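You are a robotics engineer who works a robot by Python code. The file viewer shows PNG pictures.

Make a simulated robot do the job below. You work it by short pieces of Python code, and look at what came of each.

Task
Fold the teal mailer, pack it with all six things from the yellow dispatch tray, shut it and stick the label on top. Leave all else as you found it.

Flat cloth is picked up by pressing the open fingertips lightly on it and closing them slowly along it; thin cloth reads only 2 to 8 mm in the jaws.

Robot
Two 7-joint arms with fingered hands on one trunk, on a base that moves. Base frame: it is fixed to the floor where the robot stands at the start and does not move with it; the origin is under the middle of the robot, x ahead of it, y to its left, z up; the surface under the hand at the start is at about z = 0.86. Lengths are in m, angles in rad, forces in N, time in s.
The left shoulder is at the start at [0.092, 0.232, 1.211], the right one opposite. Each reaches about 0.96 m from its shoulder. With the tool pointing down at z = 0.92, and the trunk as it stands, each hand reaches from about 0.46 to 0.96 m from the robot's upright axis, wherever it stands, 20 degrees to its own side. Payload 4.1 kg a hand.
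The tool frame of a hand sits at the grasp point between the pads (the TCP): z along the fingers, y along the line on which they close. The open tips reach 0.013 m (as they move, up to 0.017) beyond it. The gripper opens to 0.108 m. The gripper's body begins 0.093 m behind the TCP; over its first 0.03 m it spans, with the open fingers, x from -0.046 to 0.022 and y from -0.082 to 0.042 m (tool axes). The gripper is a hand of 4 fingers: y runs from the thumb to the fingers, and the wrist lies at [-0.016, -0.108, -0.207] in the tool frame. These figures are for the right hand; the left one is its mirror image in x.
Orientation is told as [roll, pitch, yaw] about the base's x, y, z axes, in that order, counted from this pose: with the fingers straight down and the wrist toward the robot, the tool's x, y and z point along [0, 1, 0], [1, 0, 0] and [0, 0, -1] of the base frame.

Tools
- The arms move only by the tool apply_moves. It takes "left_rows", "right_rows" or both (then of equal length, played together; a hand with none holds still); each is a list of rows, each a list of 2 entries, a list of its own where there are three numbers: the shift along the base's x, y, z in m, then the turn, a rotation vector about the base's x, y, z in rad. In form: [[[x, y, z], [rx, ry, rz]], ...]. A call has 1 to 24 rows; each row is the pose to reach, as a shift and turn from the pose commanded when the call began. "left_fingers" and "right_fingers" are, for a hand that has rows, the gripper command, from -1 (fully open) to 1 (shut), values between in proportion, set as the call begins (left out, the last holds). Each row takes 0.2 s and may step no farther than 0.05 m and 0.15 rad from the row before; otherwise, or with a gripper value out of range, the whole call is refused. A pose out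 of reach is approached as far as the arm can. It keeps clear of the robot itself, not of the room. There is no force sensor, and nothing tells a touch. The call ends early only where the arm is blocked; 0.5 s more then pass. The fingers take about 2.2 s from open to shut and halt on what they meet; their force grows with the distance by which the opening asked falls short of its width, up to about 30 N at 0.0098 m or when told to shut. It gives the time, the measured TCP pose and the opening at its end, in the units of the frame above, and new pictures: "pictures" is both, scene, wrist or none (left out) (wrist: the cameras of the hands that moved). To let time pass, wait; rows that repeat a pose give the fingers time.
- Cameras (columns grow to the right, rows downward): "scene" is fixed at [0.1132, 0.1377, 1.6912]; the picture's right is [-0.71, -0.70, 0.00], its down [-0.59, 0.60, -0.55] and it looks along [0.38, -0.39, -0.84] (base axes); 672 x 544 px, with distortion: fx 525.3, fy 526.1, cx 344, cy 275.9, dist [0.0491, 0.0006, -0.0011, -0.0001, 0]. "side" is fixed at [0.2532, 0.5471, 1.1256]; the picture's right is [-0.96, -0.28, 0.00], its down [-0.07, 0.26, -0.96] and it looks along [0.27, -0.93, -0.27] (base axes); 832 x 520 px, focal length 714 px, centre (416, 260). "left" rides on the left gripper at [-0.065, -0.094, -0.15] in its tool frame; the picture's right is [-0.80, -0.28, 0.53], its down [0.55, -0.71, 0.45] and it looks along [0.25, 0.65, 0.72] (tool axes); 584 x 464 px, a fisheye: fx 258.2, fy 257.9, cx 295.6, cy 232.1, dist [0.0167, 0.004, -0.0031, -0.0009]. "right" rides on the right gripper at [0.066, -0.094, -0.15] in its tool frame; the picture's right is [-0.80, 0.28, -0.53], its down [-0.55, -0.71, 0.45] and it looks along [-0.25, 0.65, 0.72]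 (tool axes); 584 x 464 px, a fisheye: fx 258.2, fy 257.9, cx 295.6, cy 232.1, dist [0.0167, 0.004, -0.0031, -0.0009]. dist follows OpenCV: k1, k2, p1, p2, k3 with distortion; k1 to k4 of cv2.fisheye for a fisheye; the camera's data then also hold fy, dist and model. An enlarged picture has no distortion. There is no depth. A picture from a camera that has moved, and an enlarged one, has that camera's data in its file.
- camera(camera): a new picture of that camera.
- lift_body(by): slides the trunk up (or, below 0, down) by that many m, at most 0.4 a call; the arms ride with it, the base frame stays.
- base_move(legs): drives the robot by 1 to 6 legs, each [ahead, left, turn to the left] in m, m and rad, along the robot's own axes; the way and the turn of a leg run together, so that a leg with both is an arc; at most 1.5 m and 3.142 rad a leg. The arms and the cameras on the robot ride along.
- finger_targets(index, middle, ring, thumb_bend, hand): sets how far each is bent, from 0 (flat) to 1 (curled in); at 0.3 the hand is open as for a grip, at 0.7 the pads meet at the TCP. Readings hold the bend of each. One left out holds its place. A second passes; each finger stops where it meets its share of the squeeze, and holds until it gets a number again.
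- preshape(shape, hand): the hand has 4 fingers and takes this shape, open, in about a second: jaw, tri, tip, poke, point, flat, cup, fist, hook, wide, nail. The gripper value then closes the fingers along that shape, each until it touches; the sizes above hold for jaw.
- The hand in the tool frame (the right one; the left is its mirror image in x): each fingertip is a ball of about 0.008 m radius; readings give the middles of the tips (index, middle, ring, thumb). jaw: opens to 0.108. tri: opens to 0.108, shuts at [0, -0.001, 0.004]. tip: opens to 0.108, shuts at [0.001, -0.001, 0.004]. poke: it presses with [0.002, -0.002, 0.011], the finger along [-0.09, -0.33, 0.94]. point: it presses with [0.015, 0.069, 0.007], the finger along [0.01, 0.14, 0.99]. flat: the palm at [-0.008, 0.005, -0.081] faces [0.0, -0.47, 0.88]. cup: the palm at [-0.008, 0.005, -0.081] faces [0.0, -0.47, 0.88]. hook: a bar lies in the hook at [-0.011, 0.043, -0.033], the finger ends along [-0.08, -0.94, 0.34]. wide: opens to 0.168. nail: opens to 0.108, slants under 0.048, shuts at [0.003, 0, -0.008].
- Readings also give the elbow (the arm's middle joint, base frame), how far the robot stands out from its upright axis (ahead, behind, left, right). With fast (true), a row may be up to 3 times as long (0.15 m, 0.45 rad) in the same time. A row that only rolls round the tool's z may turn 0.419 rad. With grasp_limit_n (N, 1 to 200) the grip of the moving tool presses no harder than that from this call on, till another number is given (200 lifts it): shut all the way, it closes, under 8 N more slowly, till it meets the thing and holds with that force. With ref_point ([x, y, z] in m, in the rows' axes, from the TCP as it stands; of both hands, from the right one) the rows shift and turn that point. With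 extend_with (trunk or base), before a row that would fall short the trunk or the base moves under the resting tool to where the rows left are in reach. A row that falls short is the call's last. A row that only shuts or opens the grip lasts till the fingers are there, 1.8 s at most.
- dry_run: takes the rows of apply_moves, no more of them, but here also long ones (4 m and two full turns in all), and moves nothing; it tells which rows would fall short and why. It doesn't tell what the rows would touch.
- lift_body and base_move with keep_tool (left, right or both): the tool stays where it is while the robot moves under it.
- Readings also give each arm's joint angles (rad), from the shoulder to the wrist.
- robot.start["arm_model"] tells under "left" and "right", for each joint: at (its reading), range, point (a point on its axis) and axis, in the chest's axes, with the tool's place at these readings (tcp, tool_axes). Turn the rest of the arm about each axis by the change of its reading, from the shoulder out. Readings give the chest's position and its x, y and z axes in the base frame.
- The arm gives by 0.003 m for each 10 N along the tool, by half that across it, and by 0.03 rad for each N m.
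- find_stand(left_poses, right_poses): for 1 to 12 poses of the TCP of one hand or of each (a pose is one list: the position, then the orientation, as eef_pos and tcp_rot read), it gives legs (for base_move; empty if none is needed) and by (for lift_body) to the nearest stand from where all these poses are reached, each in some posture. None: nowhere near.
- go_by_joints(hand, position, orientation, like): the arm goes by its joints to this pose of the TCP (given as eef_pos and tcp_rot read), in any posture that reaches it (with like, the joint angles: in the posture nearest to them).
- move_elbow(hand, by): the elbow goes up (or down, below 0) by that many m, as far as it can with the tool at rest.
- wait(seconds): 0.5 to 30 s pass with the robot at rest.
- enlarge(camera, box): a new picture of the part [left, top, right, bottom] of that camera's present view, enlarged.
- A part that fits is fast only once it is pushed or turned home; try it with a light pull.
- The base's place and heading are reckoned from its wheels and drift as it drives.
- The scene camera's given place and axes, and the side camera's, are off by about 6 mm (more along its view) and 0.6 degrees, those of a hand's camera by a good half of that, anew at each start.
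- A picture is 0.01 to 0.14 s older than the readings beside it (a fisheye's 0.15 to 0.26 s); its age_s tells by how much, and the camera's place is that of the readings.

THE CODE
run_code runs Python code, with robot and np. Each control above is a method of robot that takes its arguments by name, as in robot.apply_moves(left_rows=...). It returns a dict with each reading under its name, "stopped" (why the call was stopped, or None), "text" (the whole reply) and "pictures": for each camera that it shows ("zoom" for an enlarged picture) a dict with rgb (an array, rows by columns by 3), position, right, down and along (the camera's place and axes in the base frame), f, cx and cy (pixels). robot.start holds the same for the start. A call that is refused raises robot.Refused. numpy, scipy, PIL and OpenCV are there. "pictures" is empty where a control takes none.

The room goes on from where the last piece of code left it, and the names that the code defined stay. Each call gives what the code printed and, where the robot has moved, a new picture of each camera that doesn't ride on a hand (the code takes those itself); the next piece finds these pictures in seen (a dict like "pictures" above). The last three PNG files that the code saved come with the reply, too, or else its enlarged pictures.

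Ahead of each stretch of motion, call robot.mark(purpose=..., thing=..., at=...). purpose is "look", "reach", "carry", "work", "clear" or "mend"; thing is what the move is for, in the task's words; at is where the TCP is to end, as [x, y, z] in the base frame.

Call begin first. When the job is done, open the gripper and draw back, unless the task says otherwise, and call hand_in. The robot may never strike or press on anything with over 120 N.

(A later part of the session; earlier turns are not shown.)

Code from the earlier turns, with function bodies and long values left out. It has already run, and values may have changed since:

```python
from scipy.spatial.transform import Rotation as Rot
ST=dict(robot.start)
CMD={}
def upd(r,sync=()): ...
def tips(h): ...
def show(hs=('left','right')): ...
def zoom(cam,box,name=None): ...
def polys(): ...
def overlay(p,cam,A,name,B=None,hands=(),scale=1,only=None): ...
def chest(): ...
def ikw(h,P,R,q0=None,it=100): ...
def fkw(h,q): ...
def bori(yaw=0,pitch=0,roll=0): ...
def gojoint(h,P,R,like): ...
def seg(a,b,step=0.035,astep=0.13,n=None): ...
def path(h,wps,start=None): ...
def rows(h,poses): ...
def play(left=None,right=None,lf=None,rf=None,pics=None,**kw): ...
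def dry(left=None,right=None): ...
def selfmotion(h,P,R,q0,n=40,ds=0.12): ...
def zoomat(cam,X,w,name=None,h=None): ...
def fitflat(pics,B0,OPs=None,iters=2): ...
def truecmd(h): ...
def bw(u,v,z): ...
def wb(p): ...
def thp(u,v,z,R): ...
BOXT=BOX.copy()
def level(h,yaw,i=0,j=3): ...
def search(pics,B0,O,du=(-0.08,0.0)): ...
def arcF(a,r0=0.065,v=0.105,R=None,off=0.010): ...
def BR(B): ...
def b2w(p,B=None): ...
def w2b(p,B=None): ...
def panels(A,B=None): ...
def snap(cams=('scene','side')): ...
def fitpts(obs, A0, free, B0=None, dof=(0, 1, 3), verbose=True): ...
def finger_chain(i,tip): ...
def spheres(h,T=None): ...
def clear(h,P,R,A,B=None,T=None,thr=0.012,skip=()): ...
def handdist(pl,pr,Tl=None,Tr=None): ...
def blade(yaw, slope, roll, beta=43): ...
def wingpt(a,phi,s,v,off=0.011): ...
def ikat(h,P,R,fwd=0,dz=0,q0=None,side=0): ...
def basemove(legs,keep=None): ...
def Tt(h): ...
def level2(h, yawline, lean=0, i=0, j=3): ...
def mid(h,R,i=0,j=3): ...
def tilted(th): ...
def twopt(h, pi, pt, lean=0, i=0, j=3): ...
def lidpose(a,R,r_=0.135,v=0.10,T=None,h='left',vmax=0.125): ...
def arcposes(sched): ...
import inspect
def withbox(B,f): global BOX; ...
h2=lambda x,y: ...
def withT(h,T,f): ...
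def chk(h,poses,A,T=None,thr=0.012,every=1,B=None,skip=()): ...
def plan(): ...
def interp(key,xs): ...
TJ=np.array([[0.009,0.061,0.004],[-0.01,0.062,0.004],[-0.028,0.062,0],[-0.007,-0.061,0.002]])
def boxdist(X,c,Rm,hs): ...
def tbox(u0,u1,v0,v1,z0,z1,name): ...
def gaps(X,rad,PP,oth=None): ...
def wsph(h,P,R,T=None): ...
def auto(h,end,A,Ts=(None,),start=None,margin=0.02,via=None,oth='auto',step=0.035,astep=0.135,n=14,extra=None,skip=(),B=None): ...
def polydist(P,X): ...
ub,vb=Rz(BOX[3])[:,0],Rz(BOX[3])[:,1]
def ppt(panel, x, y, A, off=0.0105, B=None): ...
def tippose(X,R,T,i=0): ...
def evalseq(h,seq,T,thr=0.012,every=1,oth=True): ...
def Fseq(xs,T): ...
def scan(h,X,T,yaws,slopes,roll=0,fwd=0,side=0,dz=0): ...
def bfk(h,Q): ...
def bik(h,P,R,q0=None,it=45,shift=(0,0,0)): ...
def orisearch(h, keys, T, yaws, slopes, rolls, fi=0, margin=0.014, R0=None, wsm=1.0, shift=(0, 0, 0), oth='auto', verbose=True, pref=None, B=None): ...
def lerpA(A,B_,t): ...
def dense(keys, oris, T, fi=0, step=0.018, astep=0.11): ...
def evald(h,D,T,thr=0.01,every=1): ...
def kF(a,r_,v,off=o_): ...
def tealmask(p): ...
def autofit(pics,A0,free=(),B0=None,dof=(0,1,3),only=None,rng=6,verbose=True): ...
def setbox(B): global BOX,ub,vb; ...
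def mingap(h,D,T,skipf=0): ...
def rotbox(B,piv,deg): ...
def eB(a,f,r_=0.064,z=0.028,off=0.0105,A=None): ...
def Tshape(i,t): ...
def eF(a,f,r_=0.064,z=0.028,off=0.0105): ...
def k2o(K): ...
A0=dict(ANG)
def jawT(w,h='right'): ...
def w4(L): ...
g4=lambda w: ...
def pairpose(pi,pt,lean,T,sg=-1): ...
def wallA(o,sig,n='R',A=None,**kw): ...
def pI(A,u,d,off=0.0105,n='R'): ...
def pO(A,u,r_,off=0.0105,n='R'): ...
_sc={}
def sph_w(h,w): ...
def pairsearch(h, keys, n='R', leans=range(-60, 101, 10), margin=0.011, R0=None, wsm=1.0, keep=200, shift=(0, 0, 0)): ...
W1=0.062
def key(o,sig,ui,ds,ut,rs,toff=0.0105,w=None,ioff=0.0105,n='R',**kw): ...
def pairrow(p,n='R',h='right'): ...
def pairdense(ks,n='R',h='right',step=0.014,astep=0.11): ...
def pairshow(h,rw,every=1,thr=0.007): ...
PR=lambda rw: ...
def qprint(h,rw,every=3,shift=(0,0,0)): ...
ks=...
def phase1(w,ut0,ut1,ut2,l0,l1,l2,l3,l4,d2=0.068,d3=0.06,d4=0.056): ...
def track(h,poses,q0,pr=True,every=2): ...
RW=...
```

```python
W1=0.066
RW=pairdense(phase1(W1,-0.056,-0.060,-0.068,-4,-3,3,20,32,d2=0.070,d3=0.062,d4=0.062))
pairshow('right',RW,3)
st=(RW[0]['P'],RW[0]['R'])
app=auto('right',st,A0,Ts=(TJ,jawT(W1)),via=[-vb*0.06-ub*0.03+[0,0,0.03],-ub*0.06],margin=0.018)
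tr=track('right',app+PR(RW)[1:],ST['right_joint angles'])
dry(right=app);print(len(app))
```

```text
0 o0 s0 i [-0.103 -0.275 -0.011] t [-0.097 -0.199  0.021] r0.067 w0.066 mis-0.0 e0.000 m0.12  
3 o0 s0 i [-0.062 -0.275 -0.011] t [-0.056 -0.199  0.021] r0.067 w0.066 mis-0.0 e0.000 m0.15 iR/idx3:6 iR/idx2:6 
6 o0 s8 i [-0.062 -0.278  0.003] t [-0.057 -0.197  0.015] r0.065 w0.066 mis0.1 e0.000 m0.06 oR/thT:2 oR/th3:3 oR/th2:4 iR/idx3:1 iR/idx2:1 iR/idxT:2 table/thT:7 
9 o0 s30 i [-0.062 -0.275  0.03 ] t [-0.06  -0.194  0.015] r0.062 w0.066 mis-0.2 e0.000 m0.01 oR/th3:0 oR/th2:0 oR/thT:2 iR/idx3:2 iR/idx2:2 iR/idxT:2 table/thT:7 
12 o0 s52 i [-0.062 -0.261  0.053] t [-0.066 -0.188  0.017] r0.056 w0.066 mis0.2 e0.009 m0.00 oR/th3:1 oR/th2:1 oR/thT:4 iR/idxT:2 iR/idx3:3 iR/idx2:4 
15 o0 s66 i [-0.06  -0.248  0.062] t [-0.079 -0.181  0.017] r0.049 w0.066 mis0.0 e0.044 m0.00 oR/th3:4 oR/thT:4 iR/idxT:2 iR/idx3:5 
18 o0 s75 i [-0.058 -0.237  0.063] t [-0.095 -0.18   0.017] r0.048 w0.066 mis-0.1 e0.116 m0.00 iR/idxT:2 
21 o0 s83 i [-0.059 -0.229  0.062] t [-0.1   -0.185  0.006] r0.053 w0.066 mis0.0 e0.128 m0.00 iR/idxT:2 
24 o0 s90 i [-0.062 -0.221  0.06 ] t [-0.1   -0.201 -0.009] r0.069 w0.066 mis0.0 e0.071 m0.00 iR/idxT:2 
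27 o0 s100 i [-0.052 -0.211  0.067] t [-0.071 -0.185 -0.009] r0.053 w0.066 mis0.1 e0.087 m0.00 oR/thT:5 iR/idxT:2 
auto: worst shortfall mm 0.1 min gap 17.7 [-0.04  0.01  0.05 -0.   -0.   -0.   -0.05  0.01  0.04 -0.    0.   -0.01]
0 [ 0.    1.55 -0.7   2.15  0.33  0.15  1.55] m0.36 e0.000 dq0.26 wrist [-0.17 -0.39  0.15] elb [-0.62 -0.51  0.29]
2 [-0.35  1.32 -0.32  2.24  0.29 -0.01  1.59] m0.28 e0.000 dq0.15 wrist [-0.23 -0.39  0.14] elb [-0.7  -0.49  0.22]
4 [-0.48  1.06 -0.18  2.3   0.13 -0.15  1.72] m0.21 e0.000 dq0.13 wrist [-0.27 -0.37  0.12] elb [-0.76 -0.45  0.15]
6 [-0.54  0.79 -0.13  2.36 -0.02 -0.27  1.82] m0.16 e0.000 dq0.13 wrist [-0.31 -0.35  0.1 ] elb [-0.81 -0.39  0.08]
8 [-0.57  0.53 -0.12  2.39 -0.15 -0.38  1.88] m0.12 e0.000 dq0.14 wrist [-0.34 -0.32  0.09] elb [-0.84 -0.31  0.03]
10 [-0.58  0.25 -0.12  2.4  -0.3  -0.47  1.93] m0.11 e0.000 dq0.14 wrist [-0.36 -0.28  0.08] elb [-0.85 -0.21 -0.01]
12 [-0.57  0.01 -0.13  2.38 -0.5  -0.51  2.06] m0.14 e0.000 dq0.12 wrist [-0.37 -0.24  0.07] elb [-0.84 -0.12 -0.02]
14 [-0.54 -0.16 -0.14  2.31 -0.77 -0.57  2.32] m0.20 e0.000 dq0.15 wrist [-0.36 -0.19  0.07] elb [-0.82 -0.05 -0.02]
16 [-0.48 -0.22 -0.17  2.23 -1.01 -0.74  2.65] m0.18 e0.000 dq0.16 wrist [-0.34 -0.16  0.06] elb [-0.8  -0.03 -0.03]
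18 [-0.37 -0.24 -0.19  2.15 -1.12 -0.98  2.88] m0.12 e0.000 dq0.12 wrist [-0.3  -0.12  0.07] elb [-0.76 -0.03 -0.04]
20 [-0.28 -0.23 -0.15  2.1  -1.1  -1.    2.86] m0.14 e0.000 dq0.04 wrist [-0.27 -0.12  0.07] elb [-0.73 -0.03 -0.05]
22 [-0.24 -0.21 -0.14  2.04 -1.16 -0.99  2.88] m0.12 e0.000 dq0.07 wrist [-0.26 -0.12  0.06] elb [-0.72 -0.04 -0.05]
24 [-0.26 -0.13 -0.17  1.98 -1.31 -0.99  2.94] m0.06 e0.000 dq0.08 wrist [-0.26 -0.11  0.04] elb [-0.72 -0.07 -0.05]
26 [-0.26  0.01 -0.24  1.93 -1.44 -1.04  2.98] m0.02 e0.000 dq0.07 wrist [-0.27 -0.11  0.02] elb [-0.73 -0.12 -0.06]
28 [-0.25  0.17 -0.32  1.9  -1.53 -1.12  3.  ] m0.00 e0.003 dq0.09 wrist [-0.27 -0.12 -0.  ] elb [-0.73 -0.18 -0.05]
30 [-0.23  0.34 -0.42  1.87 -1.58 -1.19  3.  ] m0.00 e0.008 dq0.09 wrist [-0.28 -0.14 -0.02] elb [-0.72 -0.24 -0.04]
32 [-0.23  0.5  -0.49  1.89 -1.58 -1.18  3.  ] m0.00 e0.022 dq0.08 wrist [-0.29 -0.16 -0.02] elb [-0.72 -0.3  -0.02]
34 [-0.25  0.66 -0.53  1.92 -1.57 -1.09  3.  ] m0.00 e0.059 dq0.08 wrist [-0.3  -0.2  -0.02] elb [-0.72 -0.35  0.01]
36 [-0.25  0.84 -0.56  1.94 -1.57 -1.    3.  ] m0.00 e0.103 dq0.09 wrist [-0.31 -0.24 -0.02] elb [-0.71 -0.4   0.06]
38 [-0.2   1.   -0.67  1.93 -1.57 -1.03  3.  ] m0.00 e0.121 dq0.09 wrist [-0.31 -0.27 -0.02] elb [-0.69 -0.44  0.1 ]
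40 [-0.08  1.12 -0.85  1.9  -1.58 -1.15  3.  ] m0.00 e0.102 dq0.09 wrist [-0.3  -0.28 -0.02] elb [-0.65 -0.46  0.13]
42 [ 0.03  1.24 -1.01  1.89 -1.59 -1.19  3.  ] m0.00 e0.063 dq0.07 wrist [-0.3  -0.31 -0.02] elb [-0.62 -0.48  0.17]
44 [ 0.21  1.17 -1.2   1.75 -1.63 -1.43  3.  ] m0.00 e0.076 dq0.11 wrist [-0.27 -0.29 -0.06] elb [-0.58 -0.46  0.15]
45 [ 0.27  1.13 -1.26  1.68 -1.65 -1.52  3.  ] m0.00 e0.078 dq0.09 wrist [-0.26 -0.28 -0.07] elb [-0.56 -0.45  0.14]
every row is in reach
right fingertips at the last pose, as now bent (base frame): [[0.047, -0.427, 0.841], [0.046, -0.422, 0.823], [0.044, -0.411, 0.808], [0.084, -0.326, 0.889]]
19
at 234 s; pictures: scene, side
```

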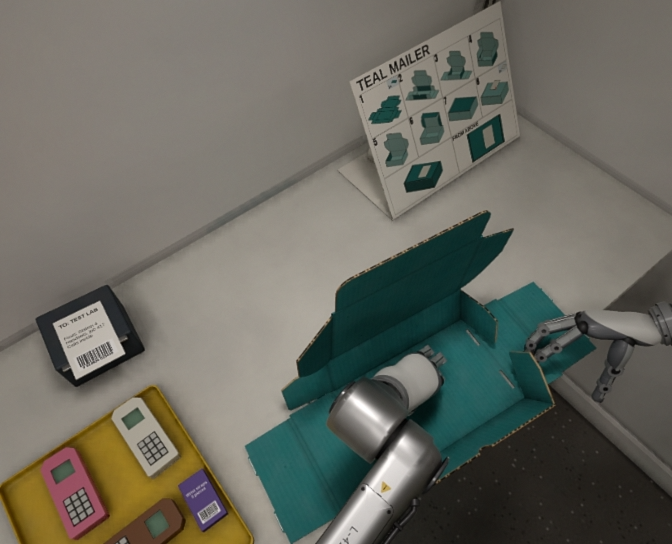

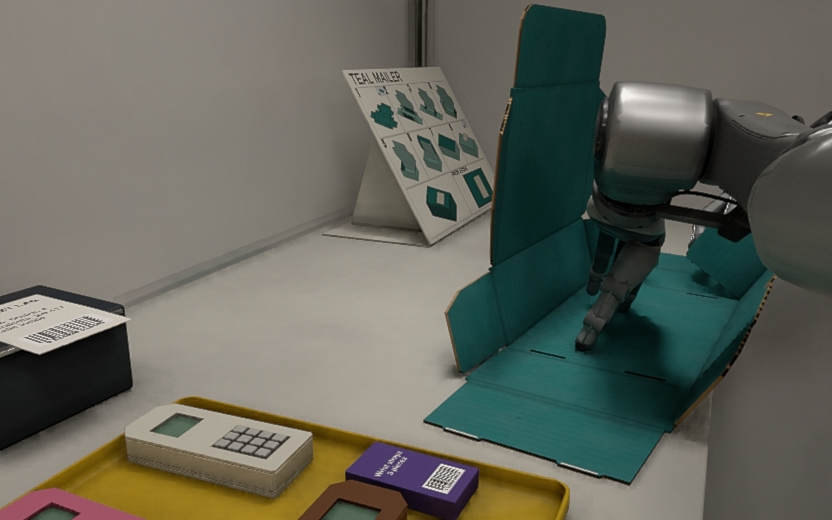

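```python
def wfk(h,Q):
    c,A=chest();p,R,pts,_=bfk(h,np.atleast_2d(Q));return p@A.T+c,A@R,pts@A.T+c
def jblend(h,end,qe,start=None,qs=None,bump=(0,0,0),bump2=None,step=0.035,astep=0.135):
    P0,R0=CMD[h] if start is None else start;qs=np.array(ST[h+'_joint angles'] if qs is None else qs);t=np.linspace(0,1,201)[:,None]
    p,R,_=wfk(h,qs+t*(qe-qs));w0=Rot.from_matrix(R0@R[0].T).as_rotvec();w1=Rot.from_matrix(end[1]@R[-1].T).as_rotvec()
    R=Rot.from_rotvec((1-t)*w0+t*w1).as_matrix()@R;b2=bump if bump2 is None else bump2
    P=P0+t*(end[0]-P0)+3*t*(1-t)**2*np.array(bump)+3*t*t*(1-t)*np.array(b2)
    s=np.r_[0,np.cumsum(np.maximum(np.linalg.norm(np.diff(P,axis=0),axis=1)/step,Rot.from_matrix(R[1:]@R[:-1].transpose(0,2,1)).magnitude()/astep))];m=int(np.ceil(s[-1]))
    idx=np.interp(np.linspace(0,s[-1],m+1)[1:],s,np.arange(201)).round().astype(int);return [(P[i],R[i]) for i in idx]
qe=bik('right',st[0][None],st[1][None],q0=[-0.3,0.3,-0.3,2.2,2.0,1.1,-0.5],it=70)[0][0];print(qe.round(2))
app=jblend('right',st,qe,bump=-vb*0.06-ub*0.06+[0,0,0.04],bump2=-ub*0.07-vb*0.03)
tr=track('right',app,ST['right_joint angles'])
for i,(P,R) in enumerate(app): 
    c=clear('right',P,R,A0,T=TJ,thr=0.016);c2=clear('right',P,R,A0,T=jawT(W1),thr=0.016)
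    if c or c2: print(i,c,'|',c2)
seq=app[1::2]+PR(RW)[::2];print(len(app),len(seq));print(robot.dry_run(right_rows=rows('right',seq[:24]))['text'][:300])
```

```text
[-0.33  0.12 -0.14  2.48  2.37  1.34 -0.39]
0 [ 0.2   1.58 -0.95  2.03  0.31  0.42  1.53] m0.49 e0.000 dq0.17 wrist [-0.15 -0.41  0.14] elb [-0.6  -0.51  0.31]
2 [ 0.11  1.51 -0.93  1.92  0.43  0.73  1.41] m0.59 e0.000 dq0.14 wrist [-0.16 -0.45  0.08] elb [-0.61 -0.5   0.28]
4 [ 0.04  1.4  -0.92  1.82  0.52  0.99  1.33] m0.69 e0.000 dq0.12 wrist [-0.18 -0.46  0.02] elb [-0.62 -0.5   0.23]
6 [-0.05  1.26 -0.87  1.77  0.6   1.17  1.28] m0.75 e0.000 dq0.08 wrist [-0.2  -0.45 -0.04] elb [-0.64 -0.48  0.18]
8 [-0.15  1.1  -0.76  1.75  0.65  1.25  1.26] m0.76 e0.000 dq0.09 wrist [-0.23 -0.42 -0.08] elb [-0.67 -0.46  0.13]
10 [-0.25  0.9  -0.63  1.77  0.71  1.24  1.24] m0.74 e0.000 dq0.10 wrist [-0.27 -0.38 -0.12] elb [-0.71 -0.41  0.07]
12 [-0.34  0.71 -0.52  1.84  0.79  1.17  1.18] m0.67 e0.000 dq0.09 wrist [-0.3  -0.33 -0.13] elb [-0.75 -0.36  0.03]
14 [-0.41  0.53 -0.44  1.95  0.92  1.07  1.04] m0.56 e0.000 dq0.09 wrist [-0.32 -0.27 -0.13] elb [-0.78 -0.31  0.  ]
16 [-0.46  0.39 -0.39  2.09  1.15  0.97  0.8 ] m0.43 e0.000 dq0.14 wrist [-0.34 -0.22 -0.11] elb [-0.81 -0.26 -0.01]
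18 [-0.47  0.31 -0.37  2.23  1.49  0.98  0.46] m0.28 e0.000 dq0.18 wrist [-0.34 -0.17 -0.07] elb [-0.81 -0.23 -0.02]
20 [-0.43  0.28 -0.34  2.36  1.88  1.11  0.1 ] m0.16 e0.000 dq0.18 wrist [-0.34 -0.14 -0.02] elb [-0.8  -0.22 -0.03]
22 [-0.37  0.2  -0.23  2.44  2.2   1.25 -0.21] m0.07 e0.000 dq0.16 wrist [-0.32 -0.12  0.04] elb [-0.77 -0.19 -0.04]
23 [-0.32  0.13 -0.14  2.48  2.37  1.34 -0.39] m0.04 e0.000 dq0.17 wrist [-0.3  -0.12  0.07] elb [-0.75 -0.17 -0.05]
14 iR/ringT:14 | 
15 iR/ringT:15 | 
23  | oR/thT:12
24 26
every row is in reach
right fingertips at the last pose, as now bent (base frame): [[0.113, -0.392, 0.932], [0.116, -0.408, 0.922], [0.115, -0.42, 0.909], [0.071, -0.322, 0.847]]
at 236 s; pictures: scene, side
```

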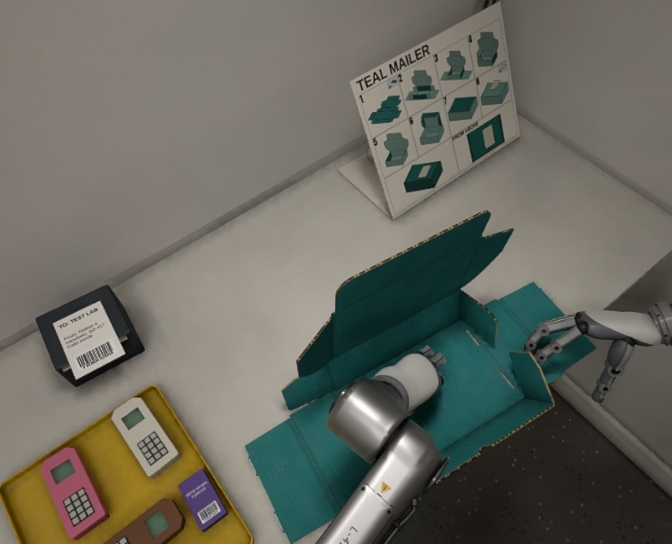

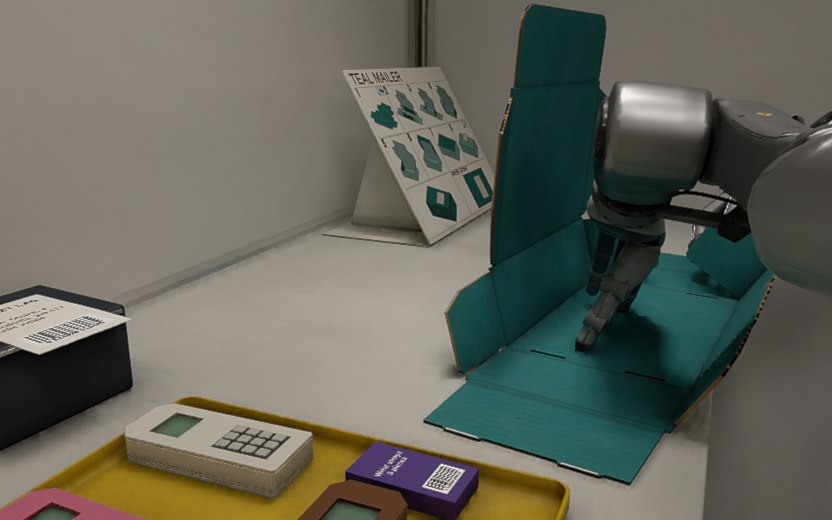

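```python
robot.mark(purpose='reach',thing='teal mailer',at=[float(a) for a in RW[3]['P']])
play(right=app,rf=g4(W1));show();print(Tt('right'),jawT(W1));print(wb(tips('right')).round(4),wb(RW[0]['pi']).round(4),wb(RW[0]['pt']).round(4))
S_=snap(('scene','side','right'));sc,sd=S_['scene'],S_['side']
overlay(S_['right'],'right',A0,'c.png',hands=('left','right'),scale=2);overlay(sc,'scene',A0,'a.png',hands=('left','right'),scale=2)
dry(right=PR(RW)[1:])
```

```text
left pos [0.2536, -0.1494, 0.8736] rot [ 15.7  -2.8 -98.8] open 0.1008 jaw [0.33, 0.3, 0.3, 0.34] q [1.138, 0.522, -1.206, 1.742, 1.154, -0.845, -0.291] elbow [0.1111, 0.2949, 1.0719]
   err mm [ 0.  -2.7 10.7] deg [-0.4 -0.3  0. ]
right pos [0.0619, -0.3766, 0.8642] rot [  83.1   31.7 -112.2] open 0.0669 jaw [0.46, 0.46, 0.45, 0.44] q [-0.304, 0.209, -0.188, 2.485, 2.374, 1.415, -0.33] elbow [-0.4115, -0.2999, 0.8192]
   err mm [0.6 0.4 1.1] deg [0.2 0.1 0.1]
[[ 0.0088  0.0407  0.0046]
 [-0.0092  0.0405  0.0042]
 [-0.0275  0.0415 -0.0001]
 [-0.0049 -0.0411  0.0031]] [[ 0.009   0.0404  0.0069]
 [-0.01    0.041   0.0069]
 [-0.028   0.041   0.0029]
 [-0.0039 -0.0408  0.0052]]
[[-0.1051 -0.2741 -0.0102]
 [-0.1065 -0.2643 -0.0253]
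 [-0.1119 -0.2552 -0.0408]
 [-0.0991 -0.1977  0.0214]] [-0.1034 -0.2746 -0.0111] [-0.0974 -0.1991  0.0207]
every row is in reach
right fingertips at the last pose, as now bent (base frame): [[0.118, -0.368, 0.927], [0.123, -0.383, 0.918], [0.125, -0.399, 0.91], [0.108, -0.339, 0.851]]
at 244 s; pictures: scene, side, c.png, a.png
```

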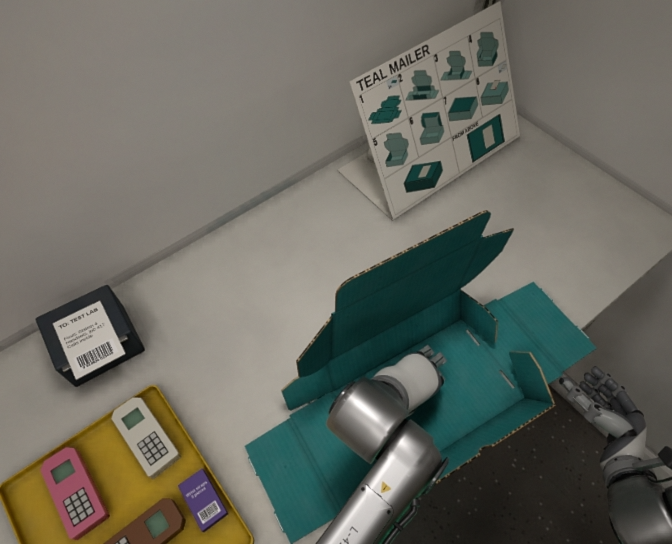

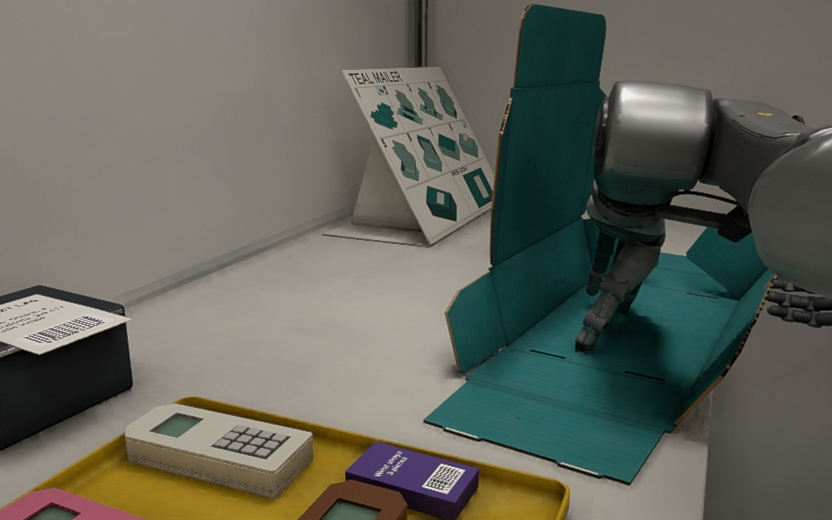

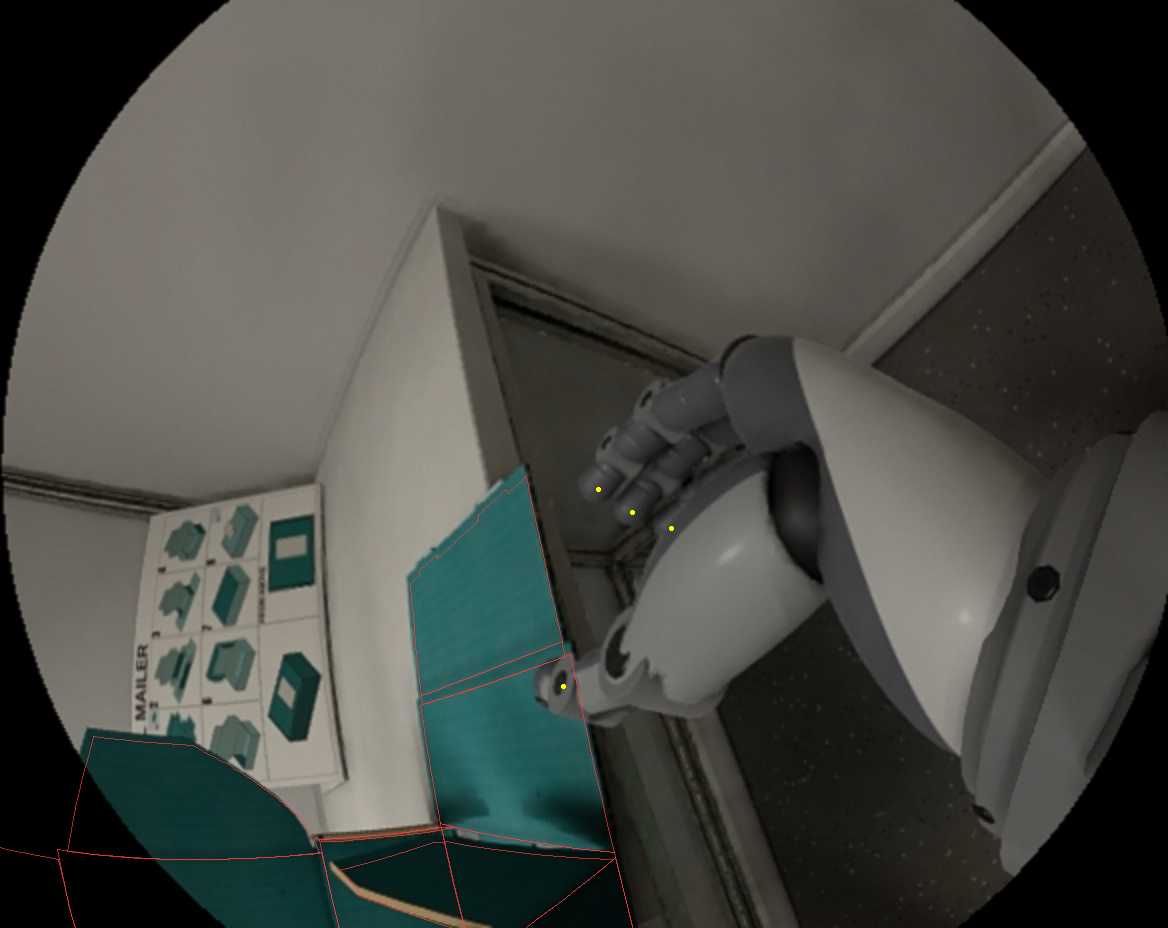

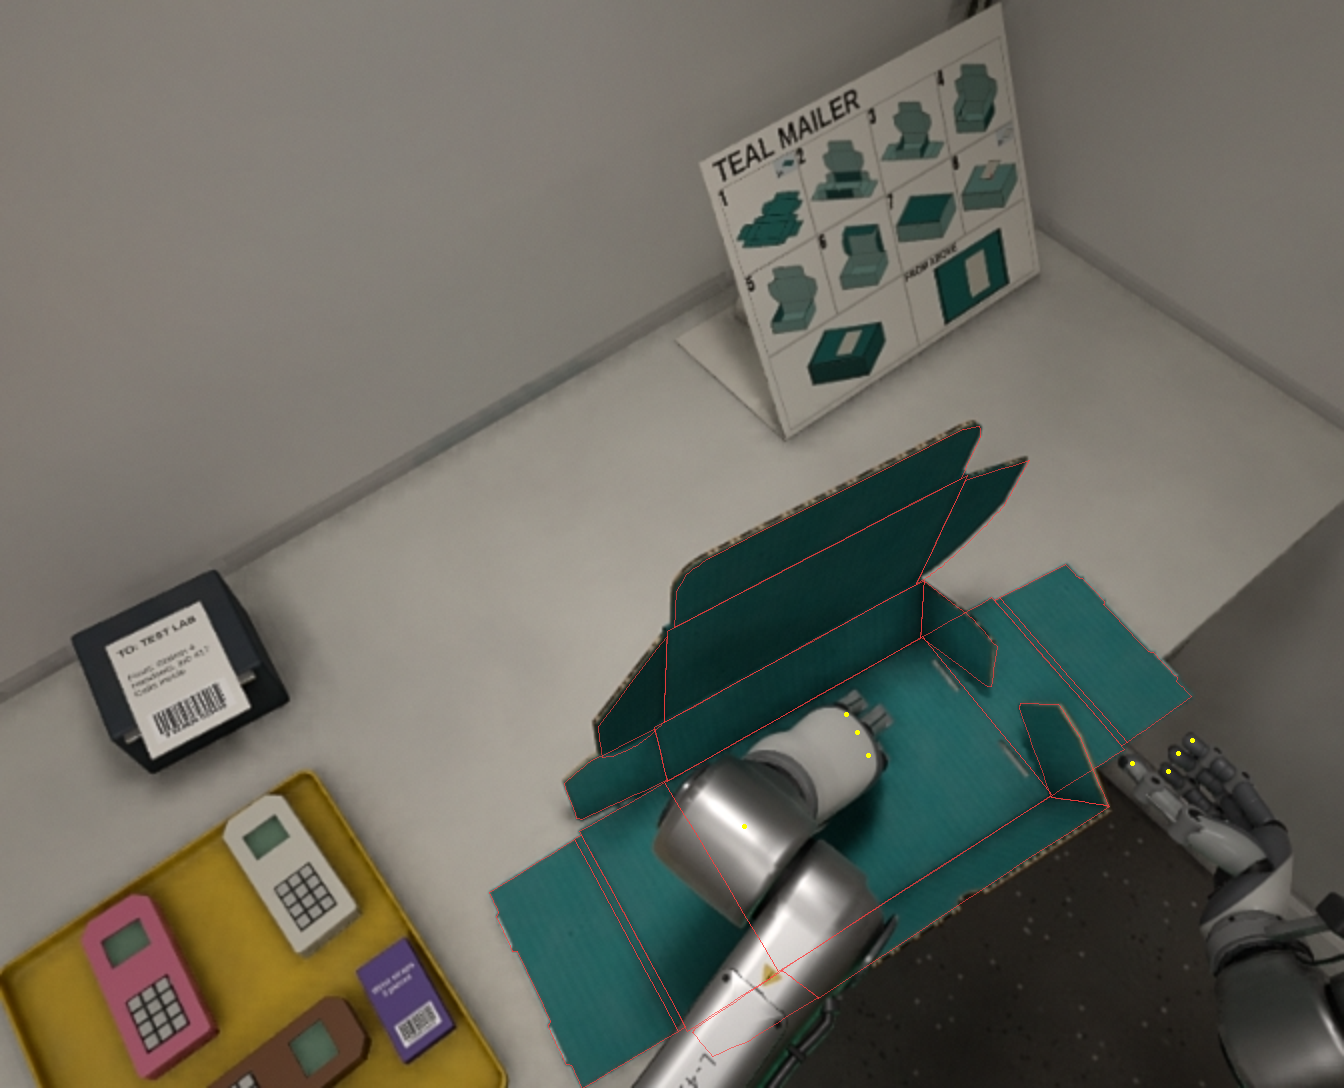

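```python
exec(inspect.getsource(jawT).replace('bul=0.003*','bul=0.0006*'));_sc.clear()
RW=pairdense(phase1(W1,-0.056,-0.060,-0.068,-4,-3,3,20,32,d2=0.070,d3=0.062,d4=0.062))
dz=np.array([0,0,-0.0028]);PP=[(r['P']+dz,r['R']) for r in RW]
i60=[i for i,r in enumerate(RW) if r['p']['sig']>=59.9][0];print(i60,len(RW))
robot.mark(purpose='work',thing='teal mailer',at=[float(a) for a in PP[i60][0]])
play(right=PP[:i60+1]);show();print(wb(tips('right')).round(4),wb(RW[i60]['pi']).round(4),wb(RW[i60]['pt']).round(4))
S_=snap(('scene','side','right'));sc,sd=S_['scene'],S_['side']
overlay(S_['right'],'right',RW[i60]['A'],'c.png',hands=('left','right'),scale=2);overlay(sc,'scene',RW[i60]['A'],'a.png',hands=('left','right'),scale=2)
```

```text
13 28
left pos [0.2534, -0.1494, 0.8736] rot [ 15.6  -2.9 -99. ] open 0.1004 jaw [0.33, 0.3, 0.3, 0.34] q [1.138, 0.524, -1.206, 1.744, 1.159, -0.845, -0.295] elbow [0.1111, 0.2949, 1.0719]
   err mm [-0.2 -2.7 10.7] deg [-0.5 -0.2 -0.1]
right pos [0.1016, -0.3749, 0.8941] rot [  91.   -21.7 -101.8] open 0.0663 jaw [0.44, 0.46, 0.46, 0.45] q [-0.234, 0.449, -0.454, 2.272, 1.712, 1.244, -0.51] elbow [-0.3933, -0.3808, 0.8376]
   err mm [-0.4 -1.4  0.7] deg [ 0.5 -0.  -0.1]
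[[-0.0609 -0.2589  0.0572]
 [-0.0613 -0.2632  0.0406]
 [-0.065  -0.2705  0.0243]
 [-0.0675 -0.1881  0.0163]] [-0.0616 -0.2549  0.0598] [-0.0676 -0.1847  0.0172]
at 249 s; pictures: scene, side, c.png, a.png
```

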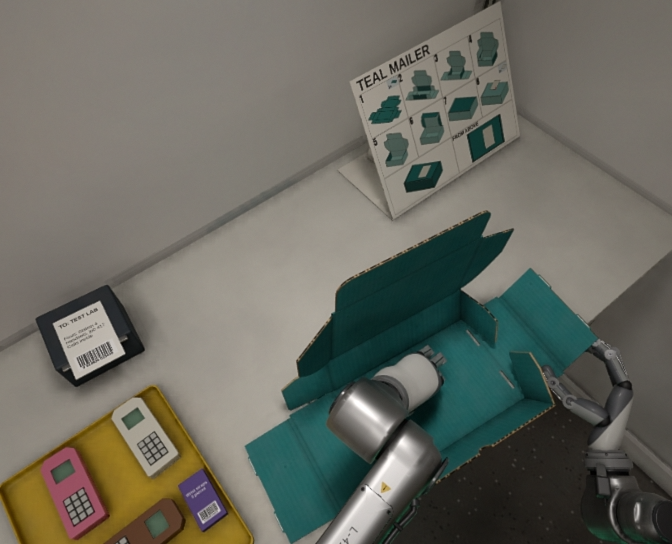

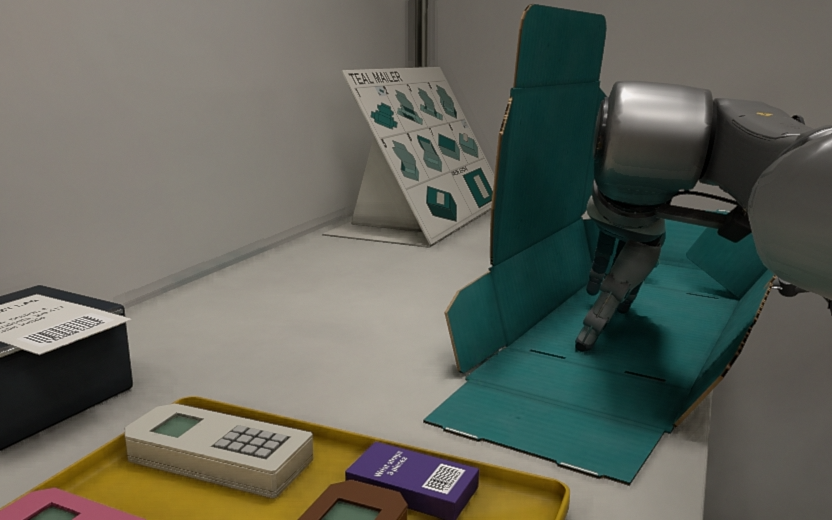

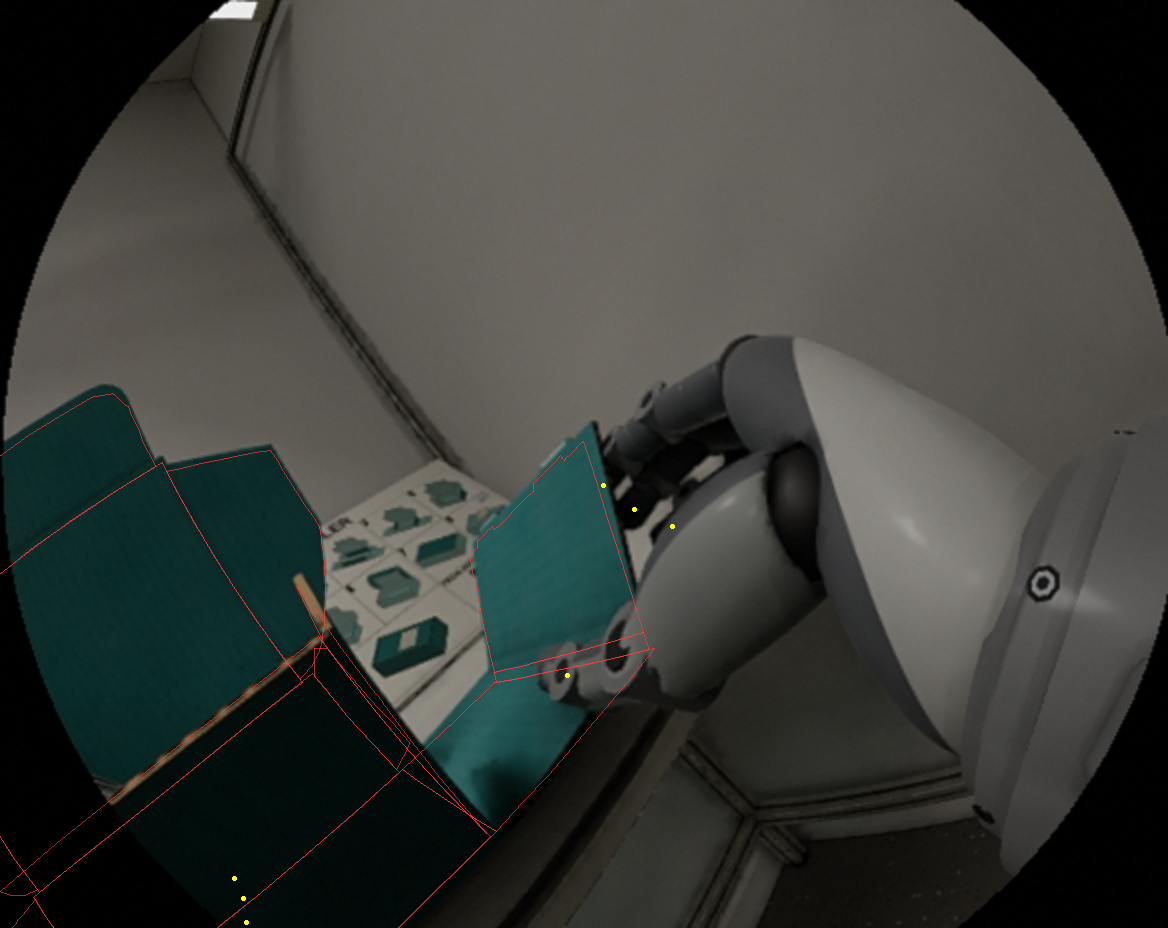

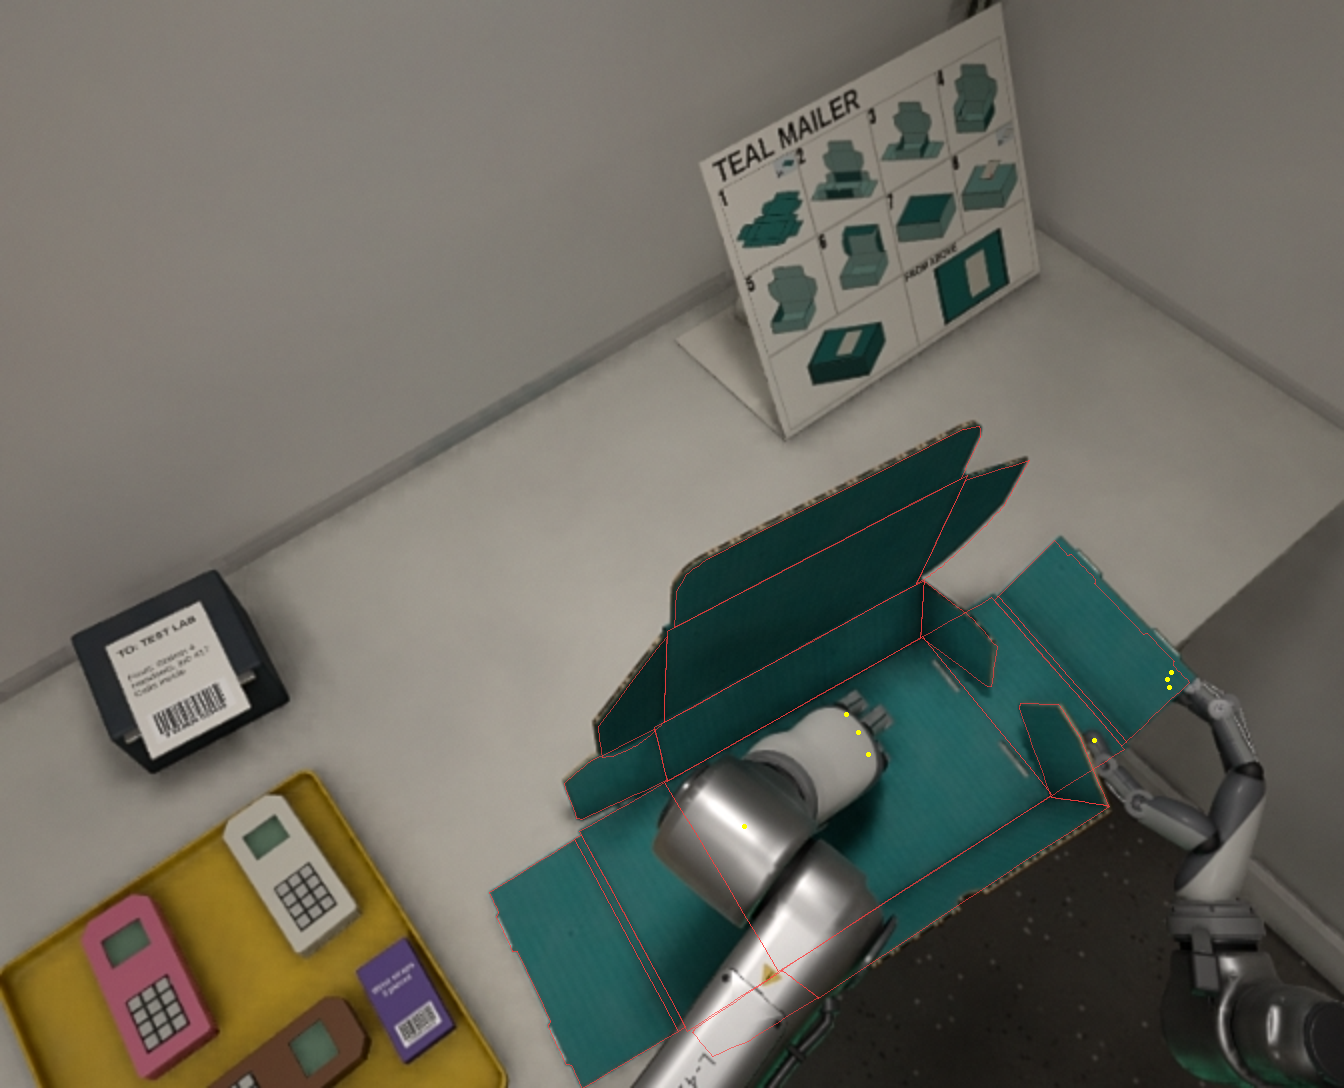

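```python
print([clear('right',P,R,r['A'],T=jawT(W1),thr=0.02,skip=('oR','iR','sR')) for (P,R),r in list(zip(PP,RW))[i60::3]])
play(right=PP[i60+1:]);show(('right',));print(wb(tips('right')).round(4),wb(RW[-1]['pi']).round(4),wb(RW[-1]['pt']).round(4))
S_=snap(('scene','side','right'));sc,sd=S_['scene'],S_['side']
overlay(S_['right'],'right',RW[-1]['A'],'c.png',hands=('left','right'),scale=2);zoom('scene',[470,250,650,420],'z1.png');overlay(sc,'scene',RW[-1]['A'],'a.png',hands=('left','right'),scale=2)
```

```text
['', '', 'table/ringT:19', '', '']
right pos [0.1122, -0.3579, 0.885] rot [ 90.2 -58.1 -71.4] open 0.0669 jaw [0.47, 0.46, 0.46, 0.43] q [-0.211, 0.84, -0.593, 2.059, 1.215, 0.974, -0.141] elbow [-0.3913, -0.5022, 0.9188]
   err mm [-0.  -1.6 -0.4] deg [0.2 0.1 0.2]
[[-0.0514 -0.2114  0.0617]
 [-0.0431 -0.2254  0.0538]
 [-0.0379 -0.2403  0.0456]
 [-0.0699 -0.1864 -0.0119]] [-0.0517 -0.2106  0.0673] [-0.0706 -0.1852 -0.0086]
at 256 s; pictures: scene, side, c.png, z1.png, a.png
```

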